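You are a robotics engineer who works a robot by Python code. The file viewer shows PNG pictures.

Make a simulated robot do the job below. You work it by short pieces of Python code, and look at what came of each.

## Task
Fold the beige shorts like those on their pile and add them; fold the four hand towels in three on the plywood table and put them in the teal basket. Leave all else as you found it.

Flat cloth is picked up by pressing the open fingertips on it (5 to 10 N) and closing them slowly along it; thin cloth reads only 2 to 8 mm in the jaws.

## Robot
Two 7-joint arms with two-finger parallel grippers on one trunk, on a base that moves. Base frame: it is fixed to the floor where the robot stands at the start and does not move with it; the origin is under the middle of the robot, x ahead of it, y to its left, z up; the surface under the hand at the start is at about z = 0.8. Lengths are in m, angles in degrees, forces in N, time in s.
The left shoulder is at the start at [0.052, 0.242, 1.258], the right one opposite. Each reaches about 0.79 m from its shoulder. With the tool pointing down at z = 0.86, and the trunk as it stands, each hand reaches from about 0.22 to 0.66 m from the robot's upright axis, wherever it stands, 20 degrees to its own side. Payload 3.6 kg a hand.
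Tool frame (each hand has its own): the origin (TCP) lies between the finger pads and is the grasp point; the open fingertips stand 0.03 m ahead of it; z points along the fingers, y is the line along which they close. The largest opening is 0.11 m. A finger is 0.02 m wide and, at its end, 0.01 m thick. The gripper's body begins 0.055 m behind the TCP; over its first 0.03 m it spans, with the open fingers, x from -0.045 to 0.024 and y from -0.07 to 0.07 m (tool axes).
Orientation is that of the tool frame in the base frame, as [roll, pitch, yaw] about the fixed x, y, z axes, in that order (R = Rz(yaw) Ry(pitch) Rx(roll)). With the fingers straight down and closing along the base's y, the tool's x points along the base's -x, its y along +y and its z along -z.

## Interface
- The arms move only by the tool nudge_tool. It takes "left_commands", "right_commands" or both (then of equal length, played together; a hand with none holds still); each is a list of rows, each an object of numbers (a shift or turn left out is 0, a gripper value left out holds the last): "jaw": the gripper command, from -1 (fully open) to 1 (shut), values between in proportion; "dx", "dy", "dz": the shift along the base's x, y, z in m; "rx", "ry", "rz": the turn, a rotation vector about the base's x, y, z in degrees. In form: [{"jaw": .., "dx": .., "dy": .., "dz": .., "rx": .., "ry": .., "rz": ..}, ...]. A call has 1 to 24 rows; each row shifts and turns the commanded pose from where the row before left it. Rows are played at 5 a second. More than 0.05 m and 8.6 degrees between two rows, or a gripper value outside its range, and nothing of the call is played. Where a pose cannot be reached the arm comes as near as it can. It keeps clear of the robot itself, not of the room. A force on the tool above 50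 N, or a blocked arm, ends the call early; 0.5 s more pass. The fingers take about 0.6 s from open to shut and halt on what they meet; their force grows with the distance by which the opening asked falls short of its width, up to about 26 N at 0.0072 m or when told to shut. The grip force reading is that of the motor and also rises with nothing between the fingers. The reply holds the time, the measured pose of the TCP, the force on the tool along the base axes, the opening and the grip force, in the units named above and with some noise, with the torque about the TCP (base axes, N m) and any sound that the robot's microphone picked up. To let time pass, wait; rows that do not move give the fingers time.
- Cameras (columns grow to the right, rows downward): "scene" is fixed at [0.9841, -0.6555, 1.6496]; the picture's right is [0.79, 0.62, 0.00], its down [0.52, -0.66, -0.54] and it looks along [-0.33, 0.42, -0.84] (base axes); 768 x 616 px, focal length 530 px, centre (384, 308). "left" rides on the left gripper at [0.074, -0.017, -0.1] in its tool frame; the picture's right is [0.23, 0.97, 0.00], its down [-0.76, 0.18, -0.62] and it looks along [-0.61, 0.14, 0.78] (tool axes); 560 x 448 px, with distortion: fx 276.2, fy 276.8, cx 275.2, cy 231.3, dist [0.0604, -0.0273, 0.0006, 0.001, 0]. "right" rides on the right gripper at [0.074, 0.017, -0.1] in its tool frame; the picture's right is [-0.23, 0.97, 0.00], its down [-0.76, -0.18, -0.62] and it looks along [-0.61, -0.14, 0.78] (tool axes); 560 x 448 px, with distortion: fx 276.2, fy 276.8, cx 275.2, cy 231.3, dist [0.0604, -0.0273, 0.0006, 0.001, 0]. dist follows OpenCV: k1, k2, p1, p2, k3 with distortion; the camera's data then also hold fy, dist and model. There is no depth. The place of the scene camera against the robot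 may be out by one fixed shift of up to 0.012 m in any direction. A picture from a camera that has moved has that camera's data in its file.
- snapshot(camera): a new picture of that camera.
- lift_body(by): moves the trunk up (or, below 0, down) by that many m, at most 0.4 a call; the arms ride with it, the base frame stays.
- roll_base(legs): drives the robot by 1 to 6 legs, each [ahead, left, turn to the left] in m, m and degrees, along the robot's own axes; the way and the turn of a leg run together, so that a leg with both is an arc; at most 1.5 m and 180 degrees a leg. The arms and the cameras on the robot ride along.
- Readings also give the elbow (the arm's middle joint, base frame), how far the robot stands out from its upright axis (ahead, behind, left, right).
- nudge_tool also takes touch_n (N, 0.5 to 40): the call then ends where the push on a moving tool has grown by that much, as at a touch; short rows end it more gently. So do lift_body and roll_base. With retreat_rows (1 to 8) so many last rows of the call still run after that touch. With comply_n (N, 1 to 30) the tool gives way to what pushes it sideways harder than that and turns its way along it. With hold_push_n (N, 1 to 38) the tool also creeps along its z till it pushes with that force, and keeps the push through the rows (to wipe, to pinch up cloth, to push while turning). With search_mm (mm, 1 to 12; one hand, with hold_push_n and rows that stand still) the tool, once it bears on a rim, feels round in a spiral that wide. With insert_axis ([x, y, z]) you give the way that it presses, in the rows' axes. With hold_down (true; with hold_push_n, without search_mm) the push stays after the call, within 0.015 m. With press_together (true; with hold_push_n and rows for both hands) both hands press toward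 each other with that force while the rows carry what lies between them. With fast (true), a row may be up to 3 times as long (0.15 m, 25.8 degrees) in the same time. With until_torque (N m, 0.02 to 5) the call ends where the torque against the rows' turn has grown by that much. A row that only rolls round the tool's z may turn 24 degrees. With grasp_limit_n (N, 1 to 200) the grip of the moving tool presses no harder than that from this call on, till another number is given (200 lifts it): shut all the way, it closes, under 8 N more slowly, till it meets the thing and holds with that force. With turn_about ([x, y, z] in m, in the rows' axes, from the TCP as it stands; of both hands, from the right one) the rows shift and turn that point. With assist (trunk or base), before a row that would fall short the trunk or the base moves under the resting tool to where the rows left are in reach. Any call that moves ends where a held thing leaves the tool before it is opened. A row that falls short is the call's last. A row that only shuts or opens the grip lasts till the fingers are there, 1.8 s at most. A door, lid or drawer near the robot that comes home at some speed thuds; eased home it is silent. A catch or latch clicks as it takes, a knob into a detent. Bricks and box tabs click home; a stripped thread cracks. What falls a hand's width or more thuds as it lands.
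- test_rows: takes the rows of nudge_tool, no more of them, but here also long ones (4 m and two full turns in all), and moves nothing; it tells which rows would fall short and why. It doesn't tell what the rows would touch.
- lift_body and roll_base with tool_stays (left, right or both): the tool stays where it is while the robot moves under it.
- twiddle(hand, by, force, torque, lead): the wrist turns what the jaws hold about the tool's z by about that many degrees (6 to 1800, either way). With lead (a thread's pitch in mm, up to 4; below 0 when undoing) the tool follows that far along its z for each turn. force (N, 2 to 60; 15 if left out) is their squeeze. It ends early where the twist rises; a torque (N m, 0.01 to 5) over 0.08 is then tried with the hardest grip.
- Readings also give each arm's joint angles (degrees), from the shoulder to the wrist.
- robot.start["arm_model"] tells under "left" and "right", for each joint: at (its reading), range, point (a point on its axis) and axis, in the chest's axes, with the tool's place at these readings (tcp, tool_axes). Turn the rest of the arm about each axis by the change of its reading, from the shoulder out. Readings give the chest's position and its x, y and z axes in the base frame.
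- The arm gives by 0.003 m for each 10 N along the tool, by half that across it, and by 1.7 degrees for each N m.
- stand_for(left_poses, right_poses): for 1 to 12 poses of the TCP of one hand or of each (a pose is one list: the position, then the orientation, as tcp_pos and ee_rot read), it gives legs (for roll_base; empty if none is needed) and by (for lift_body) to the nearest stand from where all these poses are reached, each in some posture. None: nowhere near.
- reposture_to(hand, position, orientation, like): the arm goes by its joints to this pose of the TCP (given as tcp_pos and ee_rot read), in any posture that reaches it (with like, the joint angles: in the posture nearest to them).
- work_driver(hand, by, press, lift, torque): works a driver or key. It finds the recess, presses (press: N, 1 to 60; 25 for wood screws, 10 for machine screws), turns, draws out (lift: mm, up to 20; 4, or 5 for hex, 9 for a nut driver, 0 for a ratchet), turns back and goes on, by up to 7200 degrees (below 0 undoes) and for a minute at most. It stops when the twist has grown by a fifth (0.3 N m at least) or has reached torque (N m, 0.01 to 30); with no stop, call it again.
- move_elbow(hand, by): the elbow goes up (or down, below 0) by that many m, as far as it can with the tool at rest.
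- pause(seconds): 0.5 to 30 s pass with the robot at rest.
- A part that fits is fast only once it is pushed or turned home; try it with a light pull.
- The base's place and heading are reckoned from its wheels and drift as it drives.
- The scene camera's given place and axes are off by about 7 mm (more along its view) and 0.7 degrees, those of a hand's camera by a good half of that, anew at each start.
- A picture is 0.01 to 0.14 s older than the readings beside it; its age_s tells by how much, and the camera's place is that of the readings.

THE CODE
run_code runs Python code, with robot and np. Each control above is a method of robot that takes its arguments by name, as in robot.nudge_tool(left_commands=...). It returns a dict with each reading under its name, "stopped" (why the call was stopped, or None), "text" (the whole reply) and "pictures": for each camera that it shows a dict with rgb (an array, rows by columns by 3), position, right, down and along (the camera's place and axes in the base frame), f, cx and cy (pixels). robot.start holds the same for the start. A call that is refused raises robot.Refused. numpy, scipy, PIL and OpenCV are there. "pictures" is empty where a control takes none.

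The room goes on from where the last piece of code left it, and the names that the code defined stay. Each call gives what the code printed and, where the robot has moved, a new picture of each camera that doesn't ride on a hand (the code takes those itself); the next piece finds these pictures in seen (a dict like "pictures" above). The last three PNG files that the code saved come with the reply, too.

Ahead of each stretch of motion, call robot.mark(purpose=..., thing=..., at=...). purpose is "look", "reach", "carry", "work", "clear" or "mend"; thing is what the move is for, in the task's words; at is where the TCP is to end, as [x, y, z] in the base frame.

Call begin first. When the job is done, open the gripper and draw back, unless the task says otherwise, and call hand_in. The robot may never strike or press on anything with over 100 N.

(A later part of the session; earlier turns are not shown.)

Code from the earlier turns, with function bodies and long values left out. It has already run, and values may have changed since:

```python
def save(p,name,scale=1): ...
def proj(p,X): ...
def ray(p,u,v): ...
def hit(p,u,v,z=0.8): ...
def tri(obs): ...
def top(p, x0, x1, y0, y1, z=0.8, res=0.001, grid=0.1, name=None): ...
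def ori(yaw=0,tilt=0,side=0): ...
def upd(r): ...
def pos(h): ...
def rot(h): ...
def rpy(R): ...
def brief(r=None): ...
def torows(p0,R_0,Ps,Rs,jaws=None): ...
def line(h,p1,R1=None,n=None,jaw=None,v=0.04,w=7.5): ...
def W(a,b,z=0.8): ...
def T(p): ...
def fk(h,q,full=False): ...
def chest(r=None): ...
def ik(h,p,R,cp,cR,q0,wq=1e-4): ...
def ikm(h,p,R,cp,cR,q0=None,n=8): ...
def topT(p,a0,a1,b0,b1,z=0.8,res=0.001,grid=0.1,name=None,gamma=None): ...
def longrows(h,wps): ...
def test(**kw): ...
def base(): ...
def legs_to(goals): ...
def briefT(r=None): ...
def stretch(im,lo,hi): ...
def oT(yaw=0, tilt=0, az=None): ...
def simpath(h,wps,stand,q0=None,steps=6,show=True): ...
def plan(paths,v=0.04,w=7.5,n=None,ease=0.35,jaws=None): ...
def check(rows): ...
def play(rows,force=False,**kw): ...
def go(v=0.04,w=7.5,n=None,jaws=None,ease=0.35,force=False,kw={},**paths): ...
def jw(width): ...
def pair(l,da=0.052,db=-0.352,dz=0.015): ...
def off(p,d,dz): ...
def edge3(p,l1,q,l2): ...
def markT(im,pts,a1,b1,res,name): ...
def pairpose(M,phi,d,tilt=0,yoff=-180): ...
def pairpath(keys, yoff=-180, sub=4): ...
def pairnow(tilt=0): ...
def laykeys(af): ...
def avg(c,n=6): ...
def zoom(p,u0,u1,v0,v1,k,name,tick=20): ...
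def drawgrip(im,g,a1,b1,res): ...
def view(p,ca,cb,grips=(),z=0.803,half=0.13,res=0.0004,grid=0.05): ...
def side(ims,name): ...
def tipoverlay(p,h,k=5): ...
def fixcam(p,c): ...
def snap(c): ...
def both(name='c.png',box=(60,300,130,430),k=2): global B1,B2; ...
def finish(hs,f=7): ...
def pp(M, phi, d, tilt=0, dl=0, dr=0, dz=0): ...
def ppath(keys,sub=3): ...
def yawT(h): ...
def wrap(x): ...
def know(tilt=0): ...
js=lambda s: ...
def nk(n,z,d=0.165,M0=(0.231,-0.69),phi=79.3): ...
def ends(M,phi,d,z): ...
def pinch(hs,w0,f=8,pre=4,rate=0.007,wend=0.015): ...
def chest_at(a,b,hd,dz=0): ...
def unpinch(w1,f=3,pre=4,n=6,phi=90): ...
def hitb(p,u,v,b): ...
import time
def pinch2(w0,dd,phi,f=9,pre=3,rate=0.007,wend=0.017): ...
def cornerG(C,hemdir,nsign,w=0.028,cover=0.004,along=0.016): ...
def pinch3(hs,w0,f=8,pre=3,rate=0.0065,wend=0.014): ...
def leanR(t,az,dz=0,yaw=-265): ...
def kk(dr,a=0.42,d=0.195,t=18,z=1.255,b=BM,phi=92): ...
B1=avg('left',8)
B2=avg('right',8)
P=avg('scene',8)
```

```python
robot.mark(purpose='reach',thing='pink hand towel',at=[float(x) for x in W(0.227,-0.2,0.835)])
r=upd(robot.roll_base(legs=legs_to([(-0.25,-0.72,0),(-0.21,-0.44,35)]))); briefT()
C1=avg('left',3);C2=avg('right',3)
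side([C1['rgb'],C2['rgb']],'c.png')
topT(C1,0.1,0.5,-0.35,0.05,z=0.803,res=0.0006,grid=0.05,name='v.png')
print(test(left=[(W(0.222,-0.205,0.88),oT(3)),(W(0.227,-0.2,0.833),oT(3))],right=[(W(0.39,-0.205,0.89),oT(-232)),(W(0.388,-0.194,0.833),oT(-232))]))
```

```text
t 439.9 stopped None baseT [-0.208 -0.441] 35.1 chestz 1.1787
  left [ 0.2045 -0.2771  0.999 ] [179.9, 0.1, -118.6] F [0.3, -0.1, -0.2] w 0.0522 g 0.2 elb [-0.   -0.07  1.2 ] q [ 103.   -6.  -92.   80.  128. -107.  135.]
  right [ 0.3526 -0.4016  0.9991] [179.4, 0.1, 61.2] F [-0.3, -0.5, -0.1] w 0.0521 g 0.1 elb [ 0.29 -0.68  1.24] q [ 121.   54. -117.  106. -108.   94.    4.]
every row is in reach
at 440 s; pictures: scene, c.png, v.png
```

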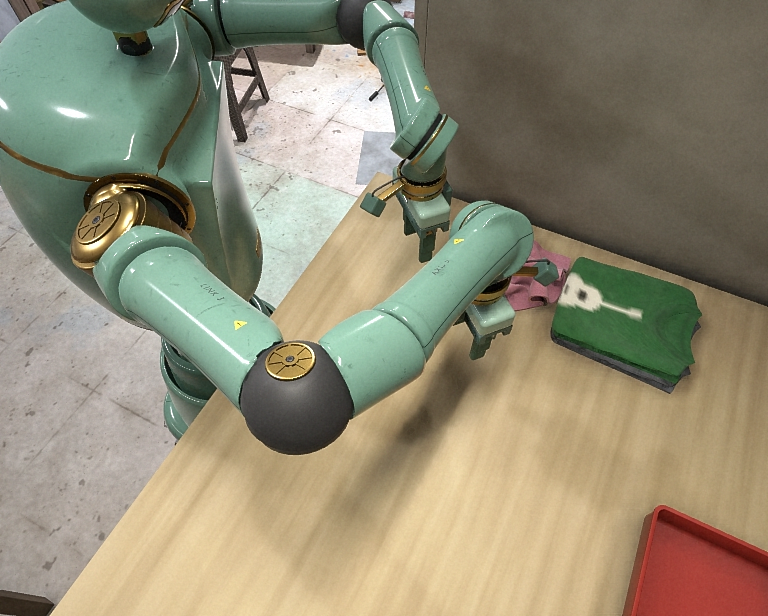

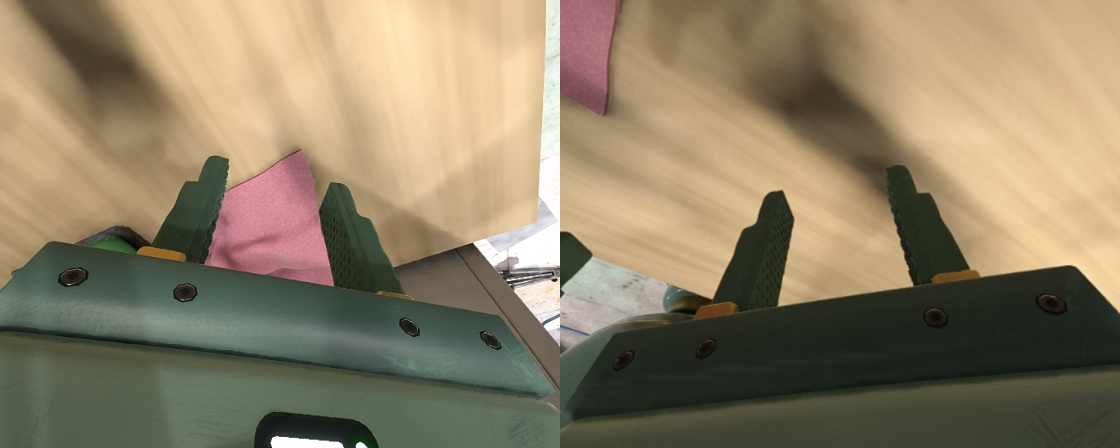

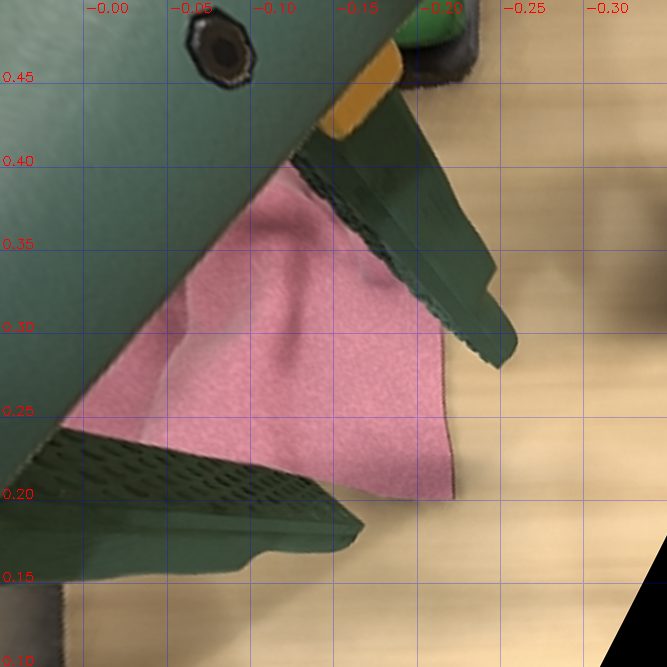

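```python
P2=T(hit(C2,44,115,0.803))[:2]; print(P2)
GL=cornerG((0.201,-0.222),5,1,w=0.037,cover=0.005,along=0.018); GR=cornerG(P2,126,-1,w=0.037,cover=0.005,along=0.017); print(GL,GR)
RL=oT(5); RR=oT(-234)
r=go(v=0.03,w=8,jaws={h:(lambda x: jw(0.052-0.015*min(1,1.5*x))) for h in ('left','right')},left=[(W(0.205,-0.225,0.93),oT(22)),(W(*GL,0.866),RL)],right=[(W(0.39,-0.28,0.94),oT(-195)),(W(*(GR+[0.004,-0.008]),0.88),RR)]); briefT()
B1=avg('left',4);B2=avg('right',4)
side([view(B1,*GL,[(*GL,5,0.037)],half=0.08,res=0.00025),view(B2,*GR,[(*GR,126,0.037)],half=0.08,res=0.00025)],'v.png')
side([B1['rgb'],B2['rgb']],'c.png')
```

```text
[ 0.20790711 -0.22317785]
[ 0.21688334 -0.19702062] [ 0.21692666 -0.1956116 ]
Traceback (most recent call last):
  File "code166", line 4, in <module>
    r=go(v=0.03,w=8,jaws={h:(lambda x: jw(0.052-0.015*min(1,1.5*x))) for h in ('left','right')},left=[(W(0.205,-0.225,0.93),oT(22)),(W(*GL,0.866),RL)],right=[(W(0.39,-0.28,0.94),oT(-195)),(W(*(GR+[0.004,-0.008]),0.88),RR)]); briefT()
  File "code15", line 50, in go
    return play(plan(paths,v,w,n,ease,jaws),force=force,**kw)
  File "code15", line 43, in play
    if 'every row is in reach' not in t: raise RuntimeError(t)
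                                         ^^^^^^^^^^^^^^^^^^^^^
RuntimeError: left hand would fall short: row 17 (row 17: the arm would meet the other arm; short by 0.006 m and 2.0 degrees; another posture of the arm reaches the last pose; with assist the robot looks for a place from which the rows are in reach)
right hand would fall short: row 16, 17 (row 16: the arm would meet the other arm; short by 0.013 m and 2.0 degrees; the last pose is in reach with the trunk moved by 0.15 m; with assist the robot looks for a place from which the rows are in reach)
at 440 s; pictures: scene
```

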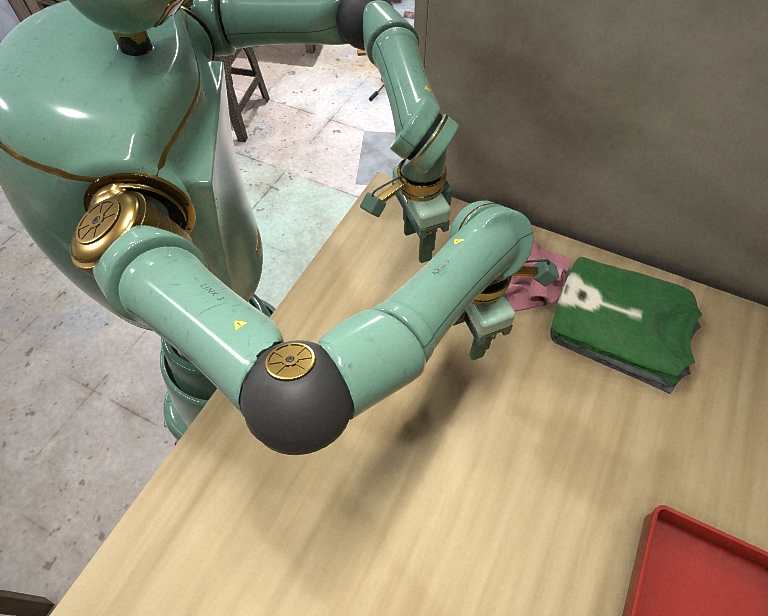

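```python
P2=np.array([0.374,-0.22]); GR=cornerG(P2,126,-1,w=0.037,cover=0.005,along=0.017); print(GR)
r=go(v=0.03,w=8,jaws={h:(lambda x: jw(0.052-0.015*min(1,1.5*x))) for h in ('left','right')},left=[(W(0.205,-0.225,0.93),oT(22)),(W(*GL,0.866),RL)],right=[(W(0.39,-0.28,0.94),oT(-195)),(W(*(GR+[0.004,-0.008]),0.88),RR)]); briefT()
B1=avg('left',4);B2=avg('right',4)
side([view(B1,*GL,[(*GL,5,0.037)],half=0.08,res=0.00025),view(B2,*GR,[(*GR,126,0.037)],half=0.08,res=0.00025)],'v.png')
side([B1['rgb'],B2['rgb']],'c.png')
```

```text
[ 0.38301955 -0.19243376]
t 444.3 stopped None baseT [-0.208 -0.441] 35.1 chestz 1.1796
  left [ 0.2169 -0.1979  0.8663] [179.9, -0.2, -163.8] F [0.3, -0.5, 0.1] w 0.0372 g 0.0 elb [-0.03 -0.05  1.08] q [  81.    1.  -88.   73.  106. -105.   75.]
  right [ 0.3872 -0.2003  0.88  ] [179.8, 0.0, -42.6] F [-0.5, -0.6, 0.0] w 0.038 g 0.1 elb [ 0.27 -0.45  1.14] q [  94.   13. -104.   49. -110.   90.   98.]
at 444 s; pictures: scene, v.png, c.png
```

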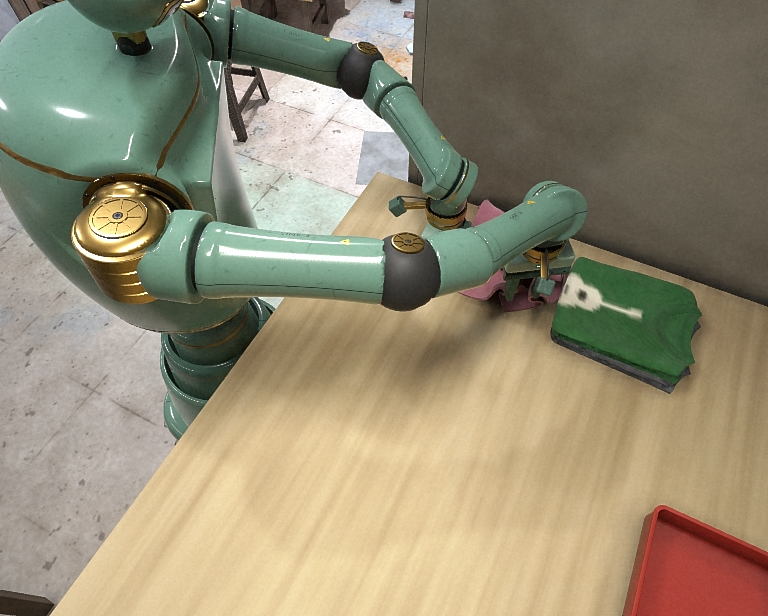

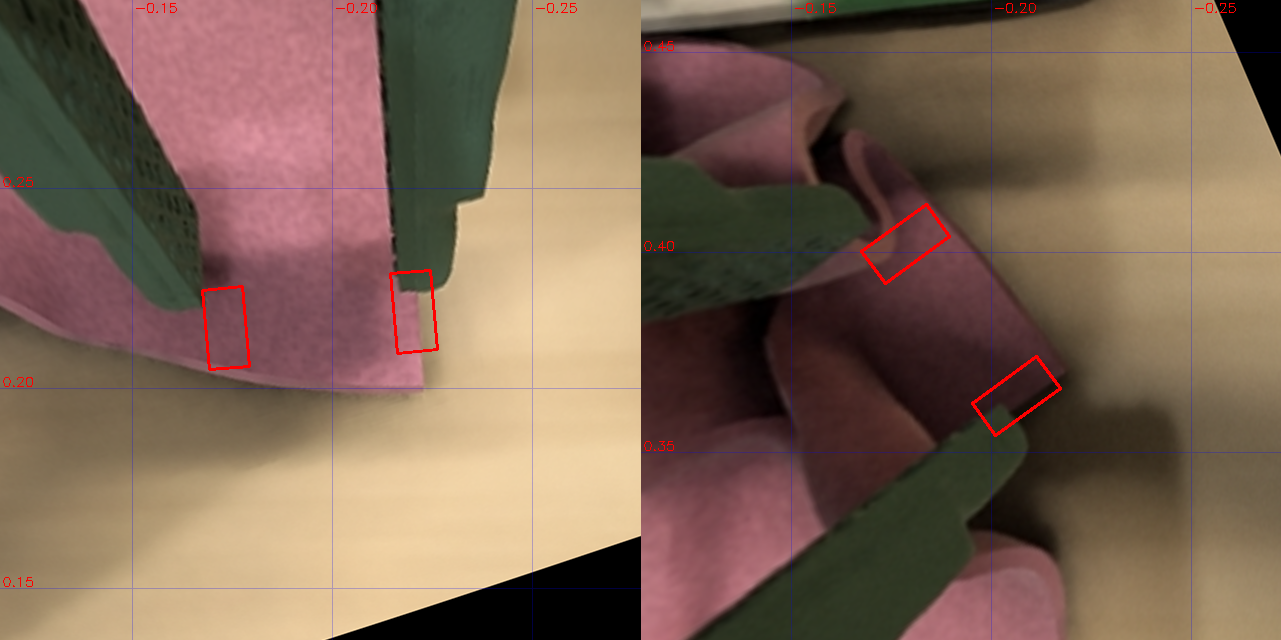

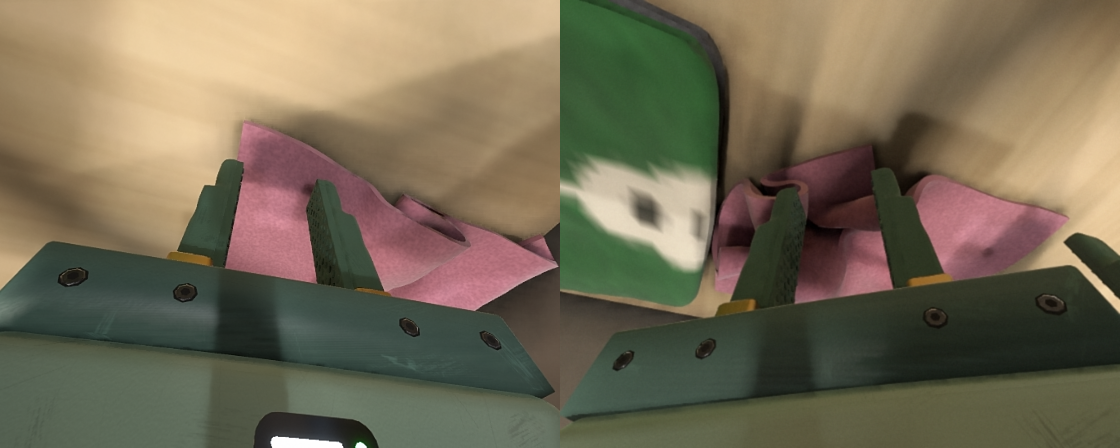

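```python
GL=cornerG((0.199,-0.2225),4,1,w=0.037,cover=0.005,along=0.019); RL=oT(4)
P2=np.array([0.370,-0.219]); GR=cornerG(P2,126,-1,w=0.037,cover=0.005,along=0.016); GRa=cornerG(P2,126,-1,w=0.026,cover=0.004,along=0.016)
robot.mark(purpose='reach',thing='pink hand towel',at=[float(x) for x in W(*GR,0.834)])
r=go(v=0.012,n=8,jaws={'right':lambda x: jw(0.026 if x<0.8 else 0.037)},left=[(W(*GL,0.855),RL),(W(*GL,0.843),RL),(W(*GL,0.838),RL)],right=[(W(*GRa,0.865),RR),(W(*GRa,0.843),RR),(W(*GR,0.839),RR)]); briefT()
B1=avg('left',3);B2=avg('right',4); B=dict(B2); B['rgb']=(255*np.clip(B2['rgb']/190.,0,1)**0.7).astype(np.uint8)
side([view(B1,*GL,[(*GL,4,0.037)],half=0.08,res=0.00025),view(B,*GR,[(*GR,126,0.037)],half=0.08,res=0.00025)],'v.png')
zoom(B,150,400,110,300,4,'z2.png')
```

```text
t 446.4 stopped None baseT [-0.208 -0.441] 35.1 chestz 1.1796
  left [ 0.216  -0.1974  0.8382] [-180.0, 0.2, -164.9] F [0.2, -0.2, -0.2] w 0.0372 g 0.0 elb [-0.03 -0.05  1.07] q [  78.    1.  -88.   71.  101. -102.   71.]
  right [ 0.3781 -0.1925  0.8387] [-179.9, 0.0, -43.1] F [-0.7, -0.4, 0.0] w 0.037 g 0.0 elb [ 0.26 -0.44  1.12] q [  89.   10. -104.   44. -111.   86.   99.]
at 446 s; pictures: scene, v.png, z2.png
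```

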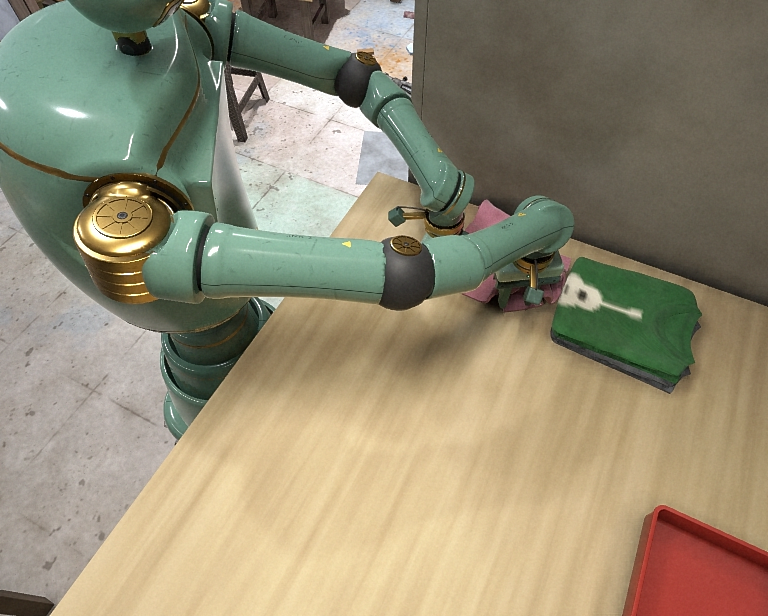

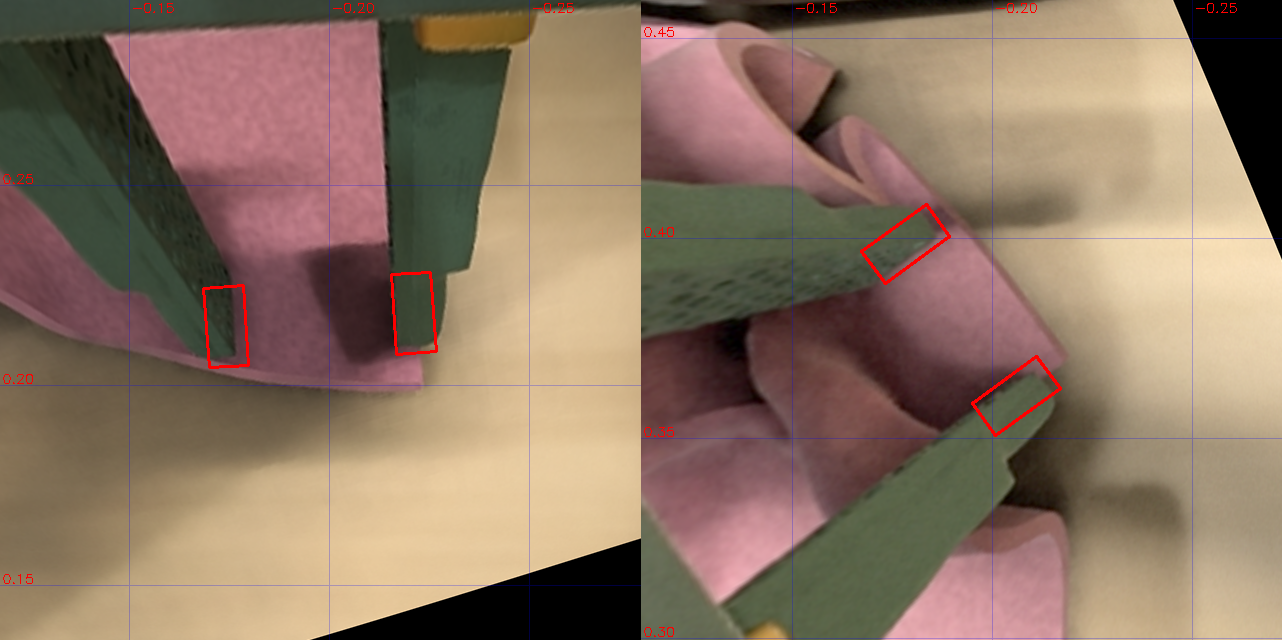

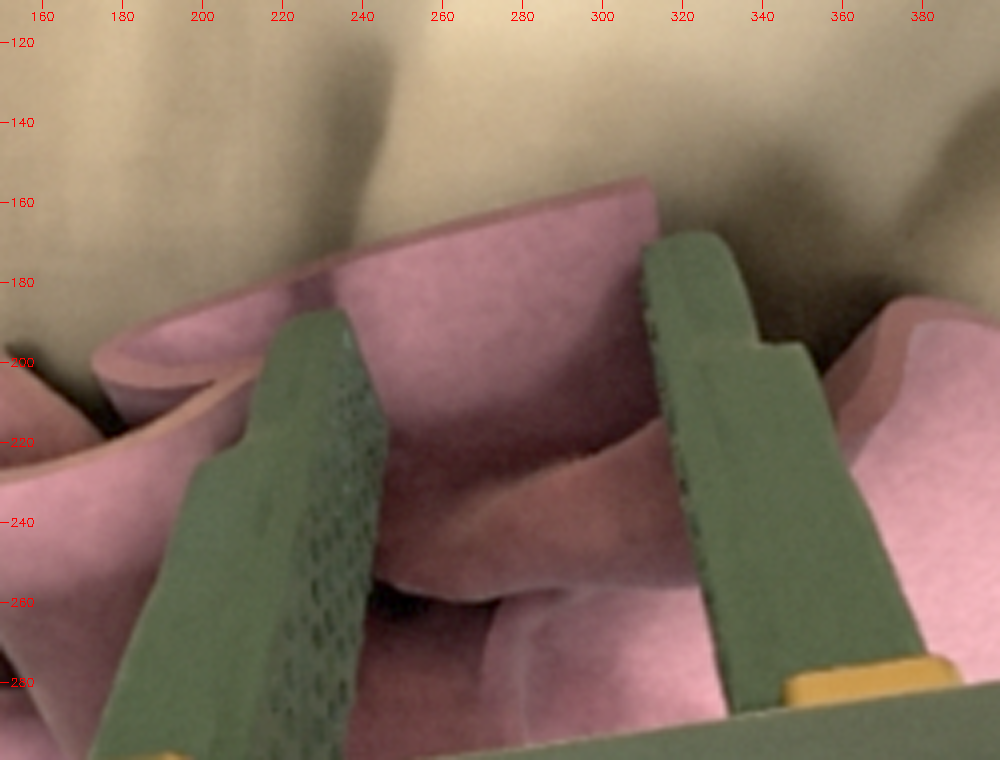

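```python
r=go(n=2,left=[(W(*(GL+[0.003,0]),0.836),RL)],right=[(W(*(GR+[0.0005,0.002]),0.836),RR)])
r=pinch(['left','right'],0.037,pre=3); briefT()
both('c.png',box=(100,280,170,390),k=3)
k0=know(); print(np.round(k0,3))
keys=[k0,[0.297,-0.205,0.885,178,0.17,0,k0[6],45,0],[0.295,-0.25,1.02,163,0.205,3,0,15,0],[0.29,-0.31,1.17,145,0.217,10,0,0,0],[0.295,-0.345,1.255,135,0.218,16,0,0,0]]
pth=ppath(keys); print(check(plan(pth,v=0.035)))
simpath('left',pth['left'][2::3],(-0.208,-0.441,35.1));
```

```text
t 454.5 stopped None baseT [-0.208 -0.441] 35.1 chestz 1.1794
  left [ 0.2195 -0.1979  0.8318] [-180.0, -0.1, -164.9] F [-0.6, 0.2, 7.9] w 0.0065 g 6.1 elb [-0.03 -0.06  1.06] q [  77.   -0.  -88.   68.  100. -101.   69.]
  right [ 0.3812 -0.1901  0.8337] [-179.7, -0.1, -42.6] F [-1.0, -0.3, 6.8] w 0.0061 g 4.7 elb [ 0.25 -0.43  1.11] q [  88.    8. -104.   40. -110.   85.   97.]
[ 3.00000e-01 -1.94000e-01  8.33000e-01  1.82776e+02  1.62000e-01
  0.00000e+00  1.12400e+00 -5.65760e+01 -2.00000e-03]
every row is in reach
left [ 0.21 -0.2   0.88] err 0.000/0.000 [  83.    3.  -87.   78.  108. -108.   74.] elb [-0.03 -0.04  1.09] wr [ 0.21 -0.2   1.07]
left [ 0.2  -0.22  1.02] err 0.000/0.000 [  98.    2.  -82.   87.  129. -123.   74.] elb [-0.01 -0.03  1.17] wr [ 0.19 -0.23  1.21]
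left [ 0.2  -0.25  1.17] err 0.000/0.000 [ 118.   -5.  -77.   78.  147. -136.   65.] elb [-0.01 -0.08  1.28] wr [ 0.18 -0.27  1.36]
left [ 0.22 -0.27  1.25] err 0.000/0.000 [ 128.  -12.  -73.   63.  152. -145.   55.] elb [-0.02 -0.13  1.32] wr [ 0.18 -0.3   1.44]
at 455 s; pictures: scene, c.png
```

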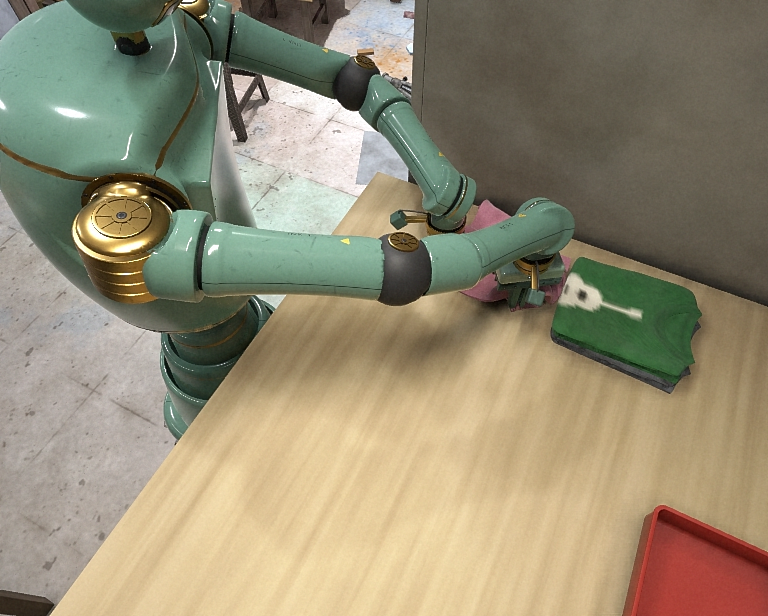

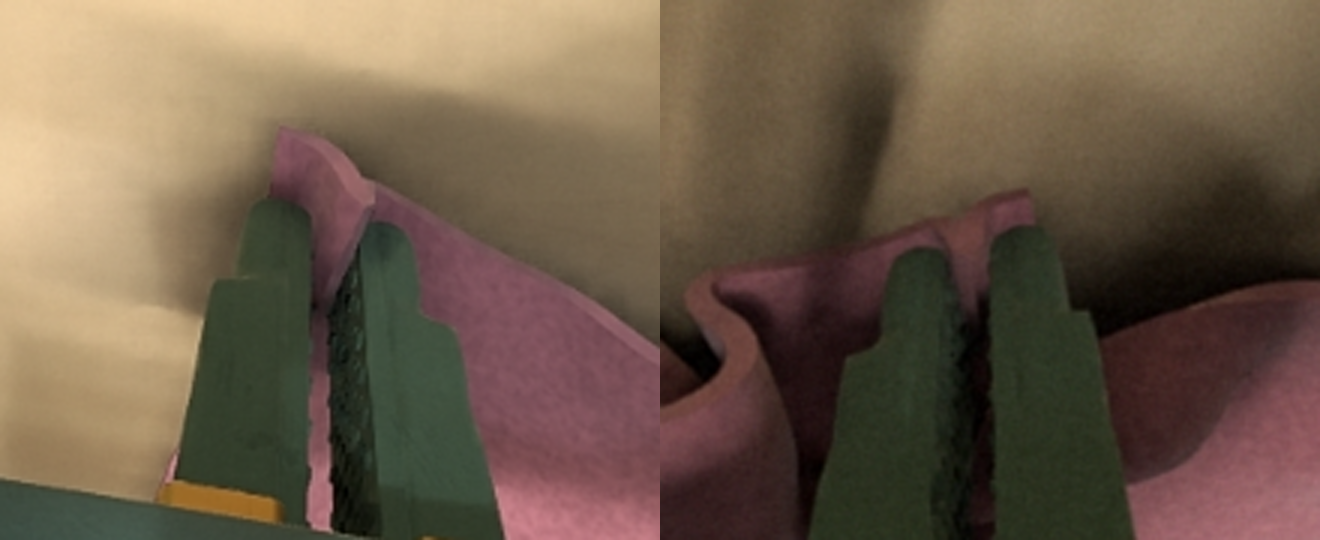

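```python
keys=[k0,[0.297,-0.203,0.88,179,0.168,0,3,-50,0],[0.293,-0.25,1.02,163,0.203,3,0,-18,0],[0.29,-0.31,1.17,145,0.216,10,0,0,0],[0.295,-0.345,1.26,135,0.218,16,0,0,0]]
robot.mark(purpose='carry',thing='pink hand towel',at=[float(x) for x in W(0.372,-0.422,1.26)])
r=go(v=0.032,ease=0.7,jaws={'left':1.0,'right':1.0},**ppath(keys)); briefT()
B1=avg('left',3);B2=avg('right',3)
side([B1['rgb'],B2['rgb']],'c.png')
```

```text
t 458.4 stopped None baseT [-0.208 -0.441] 35.1 chestz 1.1784
  left [ 0.2171 -0.2687  1.2562] [164.3, 0.2, 146.2] F [0.8, -1.0, -0.9] w 0.0057 g 4.3 elb [-0.03 -0.13  1.33] q [ 129.  -12.  -76.   62.  151. -139.   49.]
  right [ 0.3715 -0.4231  1.2562] [-164.3, -0.2, -33.7] F [-0.3, -0.6, -0.8] w 0.0055 g 3.8 elb [ 0.25 -0.71  1.32] q [ 144.   54. -103.   93. -113.  123.   77.]
at 460 s; pictures: scene, c.png
```

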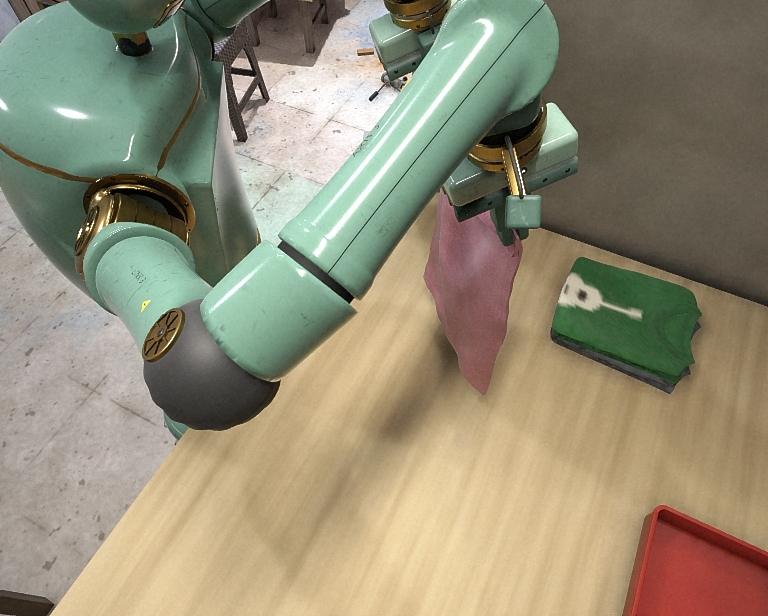

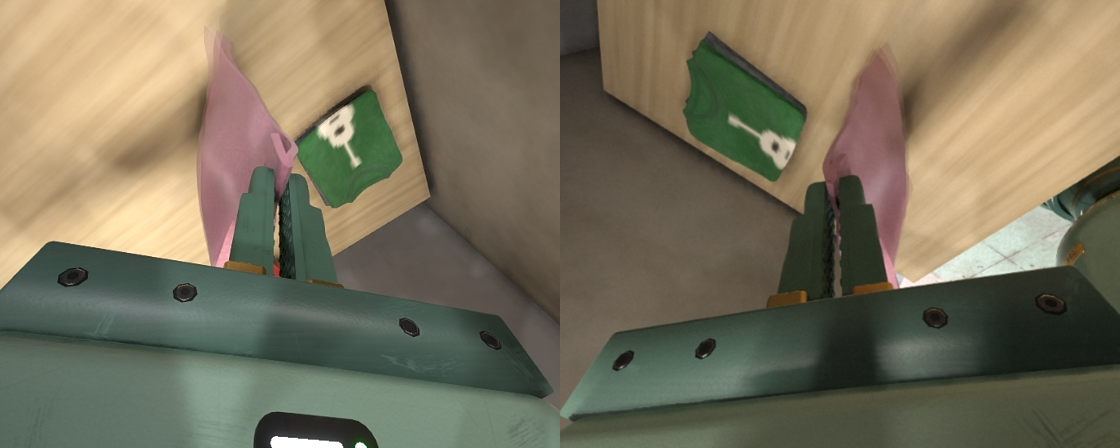

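```python
BM=-0.62; DD=0.22
robot.mark(purpose='carry',thing='pink hand towel',at=[float(x) for x in W(0.44,BM-DD/2,1.25)])
r=upd(robot.roll_base(legs=legs_to([(-0.207,-0.58,0)]))); briefT()
k0=know(16); print(np.round(k0,3))
r=go(v=0.022,ease=0.9,**ppath([k0,[0.44,BM,1.252,90,DD,27]],sub=4)); briefT()
time.sleep(0.8)
B1=avg('left',3);B2=avg('right',3)
side([B1['rgb'],B2['rgb']],'c.png')
```

```text
t 462.2 stopped None baseT [-0.206 -0.58 ] 0.1 chestz 1.1784
  left [ 0.2414 -0.6817  1.2556] [164.4, 0.2, 111.2] F [0.1, -1.0, -0.5] w 0.0057 g 4.5 elb [ 0.12 -0.43  1.33] q [ 129.  -12.  -76.   62.  151. -139.   49.]
  right [ 0.279  -0.8977  1.2557] [-164.4, -0.2, -68.7] F [-0.2, 0.0, -0.5] w 0.0055 g 3.3 elb [ 0.01 -1.06  1.32] q [ 144.   54. -103.   93. -113.  123.   76.]
[ 0.26  -0.79   1.256 99.864  0.219 16.     0.192  0.292 -0.   ]
t 466.3 stopped None baseT [-0.206 -0.58 ] 0.1 chestz 1.1801
  left [ 0.4387 -0.5111  1.252 ] [152.9, -0.1, 101.2] F [-0.4, -1.4, -0.7] w 0.0057 g 4.7 elb [ 0.17 -0.35  1.26] q [ 112.    2.  -56.   49.  104. -132.   -3.]
  right [ 0.4389 -0.7312  1.2522] [-153.1, 0.2, -78.5] F [-0.8, -0.1, -0.3] w 0.0055 g 3.2 elb [ 0.13 -0.89  1.33] q [ 129.   18.  -96.   59. -118.  105.   97.]
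at 467 s; pictures: scene, c.png
```

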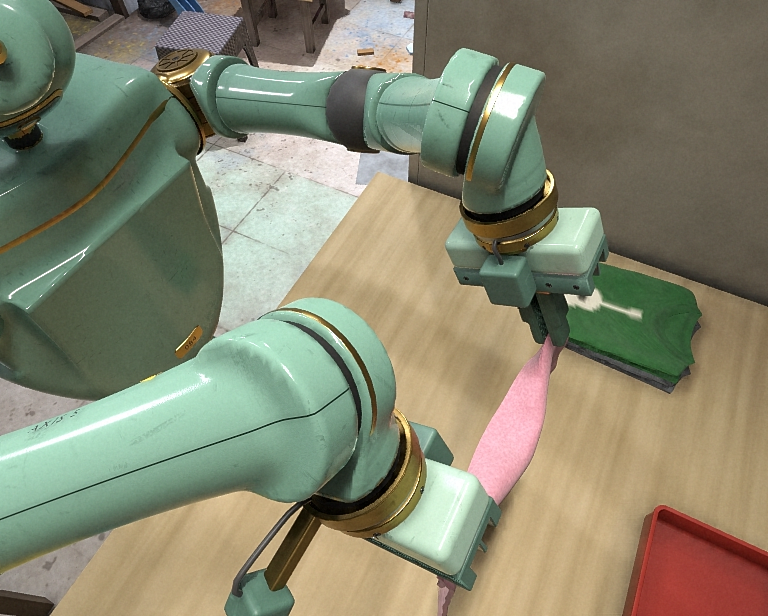

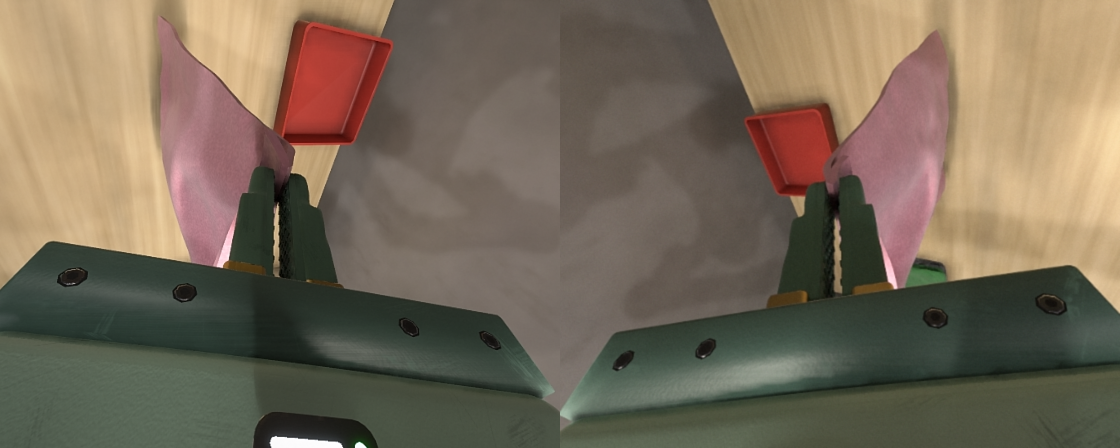

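```python
robot.mark(purpose='work',thing='pink hand towel',at=[float(x) for x in W(0.10,BM-DD/2,0.937)])
keys=[[0.44,BM,1.252,90,DD,27],[0.425,BM,1.213,90,DD,25],[0.36,BM,1.168,90,DD,20],[0.235,BM,1.065,90,DD,10],[0.10,BM,0.937,90,DD,0]]
r=go(v=0.022,**ppath(keys)); briefT()
P=avg('scene',4)
topT(P,0.0,0.55,-0.86,-0.40,z=0.803,res=0.0006,grid=0.05,name='top.png')
both('c.png',box=(0,448,0,560),k=1)
```

```text
t 473.4 stopped None baseT [-0.206 -0.58 ] 0.1 chestz 1.1786
  left [ 0.1008 -0.5102  0.9367] [179.9, 0.0, 101.3] F [0.3, -0.6, 0.0] w 0.0055 g 3.6 elb [ 0.15 -0.23  1.09] q [  81.   26.  -84.  133.  119. -123.   58.]
  right [ 0.1001 -0.7301  0.9377] [-179.8, -0.1, -79.0] F [-0.6, -0.1, -0.3] w 0.0055 g 3.7 elb [ 0.11 -1.02  1.17] q [  99.   43. -102.  141. -130.  100.  158.]
at 473 s; pictures: scene, top.png, c.png
```

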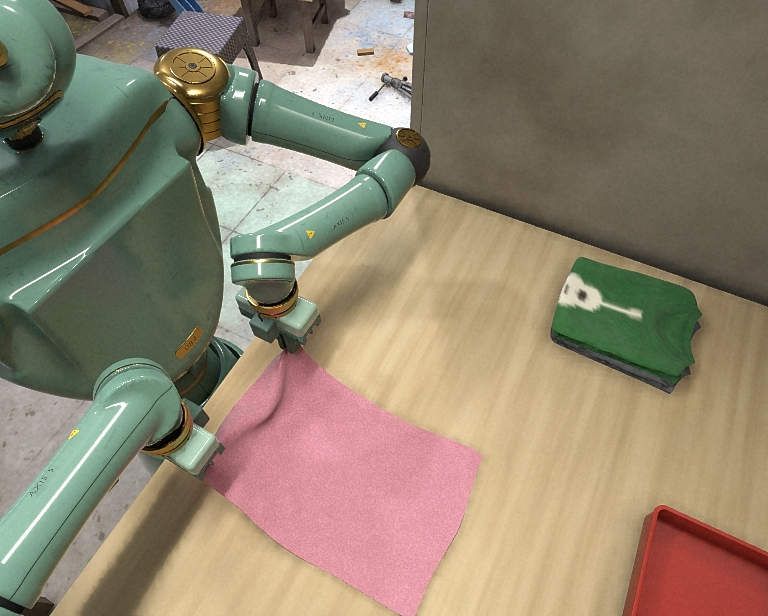

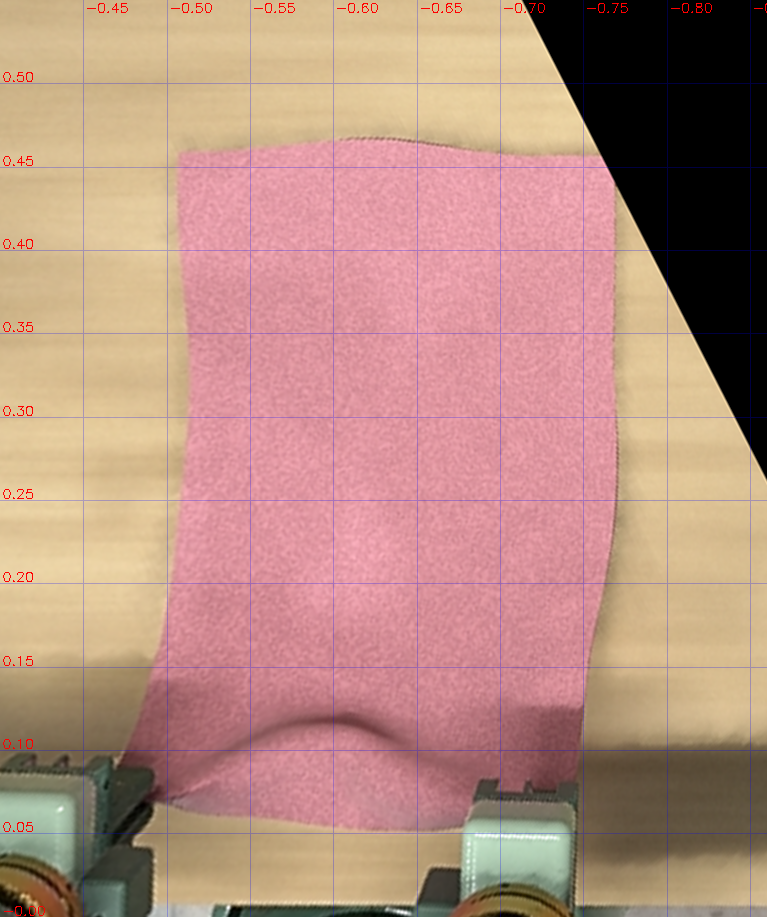

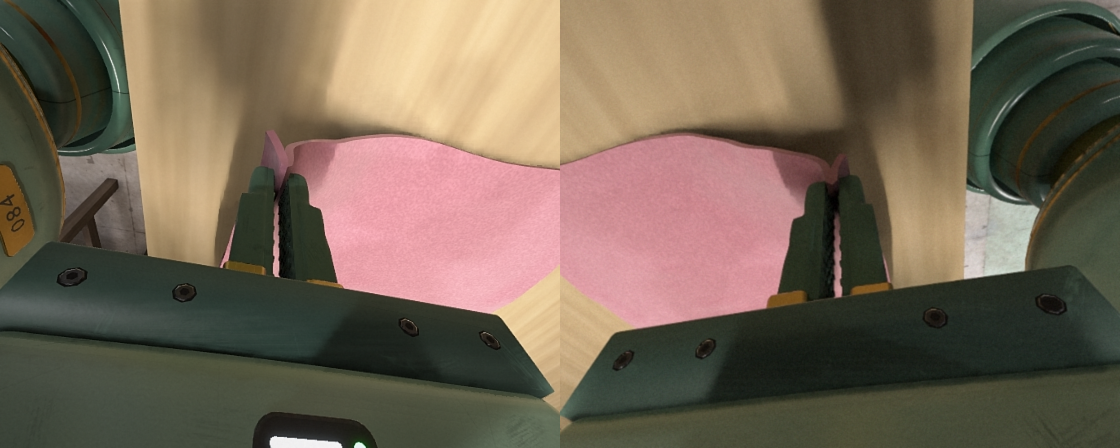

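```python
robot.mark(purpose='work',thing='pink hand towel',at=[float(x) for x in W(0.27,-0.737,0.866)])
keys=[[0.10,BM,0.937,90,DD,0],[0.17,-0.623,0.917,90.5,DD],[0.235,-0.626,0.892,91,DD],[0.265,-0.626,0.866,91.5,DD]]
r=go(v=0.022,**ppath(keys)); briefT()
P=avg('scene',3)
im1=topT(P,0.13,0.5,-0.82,-0.46,res=0.0006,grid=0.05)
robot.mark(purpose='clear',thing='pink hand towel',at=[float(x) for x in W(0.285,-0.737,0.868)])
r=go(n=4,ease=0,jaws={h:(lambda x: jw(0.015+0.06*x)) for h in ('left','right')},**ppath([know(),[0.283,-0.626,0.868,91.5,DD]],sub=1)); briefT()
P=avg('scene',4)
side([im1,topT(P,0.13,0.5,-0.82,-0.46,res=0.0006,grid=0.05)],'top.png')
both('c.png',box=(40,330,100,460),k=2)
side([view(B1,0.26,-0.56,z=0.808,half=0.11,res=0.00035),view(B2,0.26,-0.70,z=0.808,half=0.11,res=0.00035)],'v.png')
```

```text
t 476.1 stopped None baseT [-0.206 -0.58 ] 0.1 chestz 1.1782
  left [ 0.2623 -0.5157  0.8656] [-179.8, 0.0, 102.6] F [0.8, -0.3, -0.6] w 0.0055 g 4.0 elb [ 0.13 -0.26  1.03] q [  69.   20.  -73.   95.  104. -120.   21.]
  right [ 0.2685 -0.7361  0.8648] [180.0, 0.0, -77.5] F [-0.5, 0.1, 0.0] w 0.0055 g 3.5 elb [ 0.14 -0.98  1.14] q [  93.   35. -104.  101. -124.   88.  130.]
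t 477.5 stopped None baseT [-0.206 -0.58 ] 0.1 chestz 1.1782
  left [ 0.2806 -0.5159  0.8684] [179.8, 0.0, 102.7] F [0.0, -0.4, -0.1] w 0.075 g 0.1 elb [ 0.14 -0.26  1.04] q [  70.   19.  -72.   91.  103. -120.   18.]
  right [ 0.2853 -0.7356  0.8683] [179.8, 0.0, -77.2] F [-0.6, 0.0, -0.3] w 0.0749 g 0.1 elb [ 0.14 -0.97  1.14] q [  93.   34. -103.   97. -123.   88.  127.]
at 478 s; pictures: scene, top.png, c.png, v.png
```

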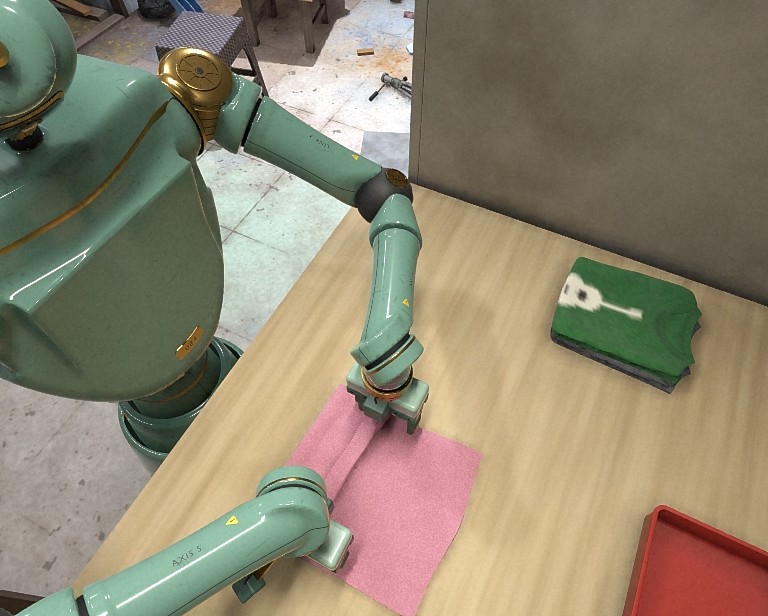

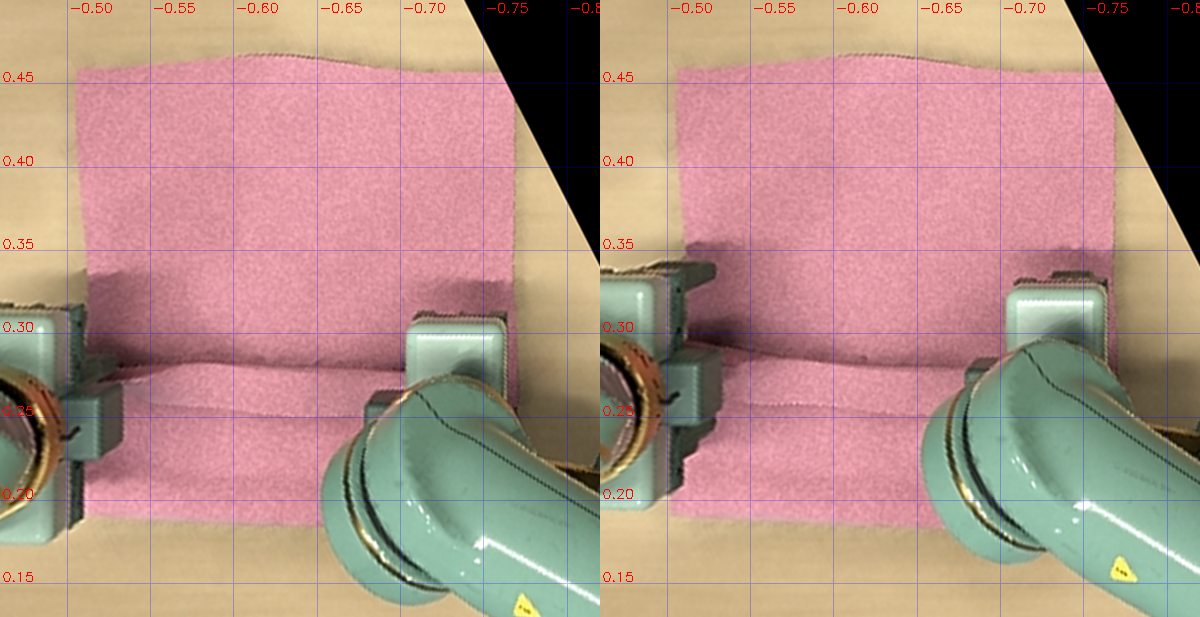

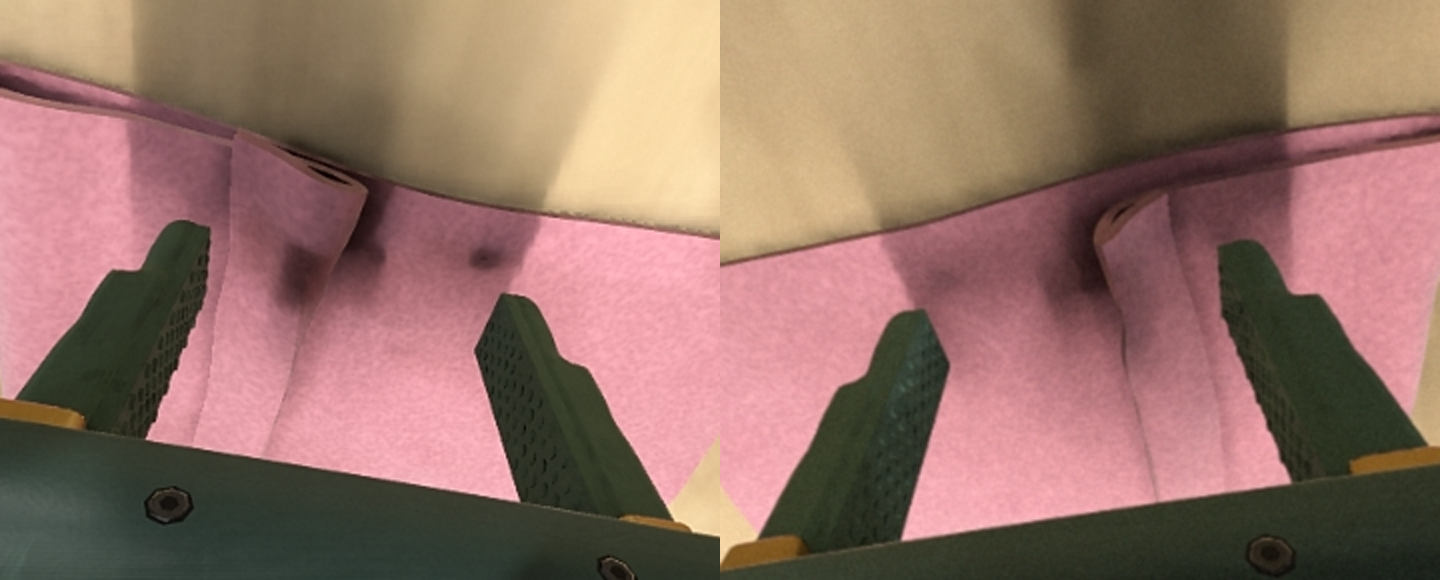

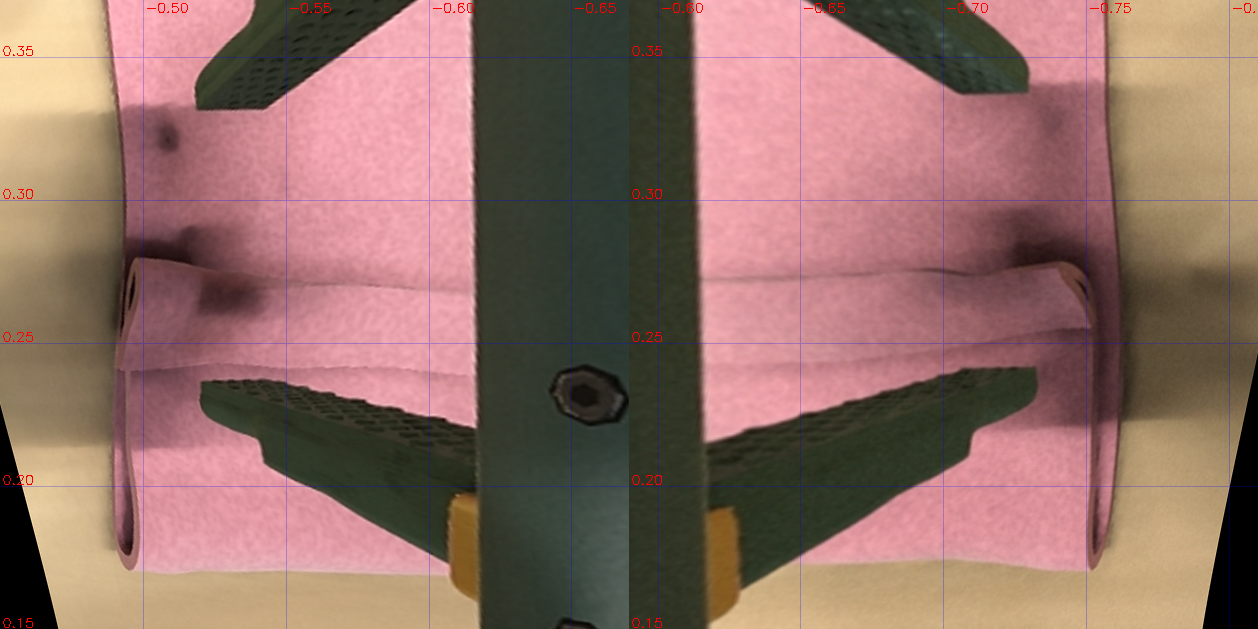

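```python
robot.mark(purpose='work',thing='pink hand towel',at=[float(x) for x in W(0.348,-0.71,0.873)])
RL,RR=oT(-90),oT(-270)
r=go(v=0.012,left=[(W(0.269,-0.54,0.855),RL),(W(0.272,-0.545,0.8465),RL),(W(0.303,-0.545,0.8465),RL),(W(0.326,-0.545,0.854),RL),(W(0.345,-0.543,0.873),RL)],
     right=[(W(0.274,-0.714,0.855),RR),(W(0.277,-0.709,0.8475),RR),(W(0.307,-0.709,0.8475),RR),(W(0.33,-0.709,0.855),RR),(W(0.349,-0.711,0.874),RR)]); briefT()
P=avg('scene',4)
topT(P,0.13,0.5,-0.82,-0.46,res=0.0005,grid=0.05,name='top.png')
B1=avg('left',3);B2=avg('right',3)
side([view(B1,0.34,-0.56,z=0.805,half=0.13,res=0.0004),view(B2,0.34,-0.70,z=0.805,half=0.13,res=0.0004)],'v.png')
```

```text
t 480.4 stopped None baseT [-0.206 -0.58 ] 0.1 chestz 1.1782
  left [ 0.3449 -0.544   0.8728] [-179.9, 0.0, 101.3] F [0.4, -0.3, 0.2] w 0.075 g 0.1 elb [ 0.15 -0.33  1.05] q [  73.    7.  -68.   67.   99. -118.    3.]
  right [ 0.3491 -0.7111  0.8743] [-179.8, -0.2, -78.8] F [-0.6, 0.0, -0.2] w 0.0749 g 0.1 elb [ 0.16 -0.92  1.14] q [  93.   23. -102.   77. -119.   90.  118.]
at 480 s; pictures: scene, top.png, v.png
```

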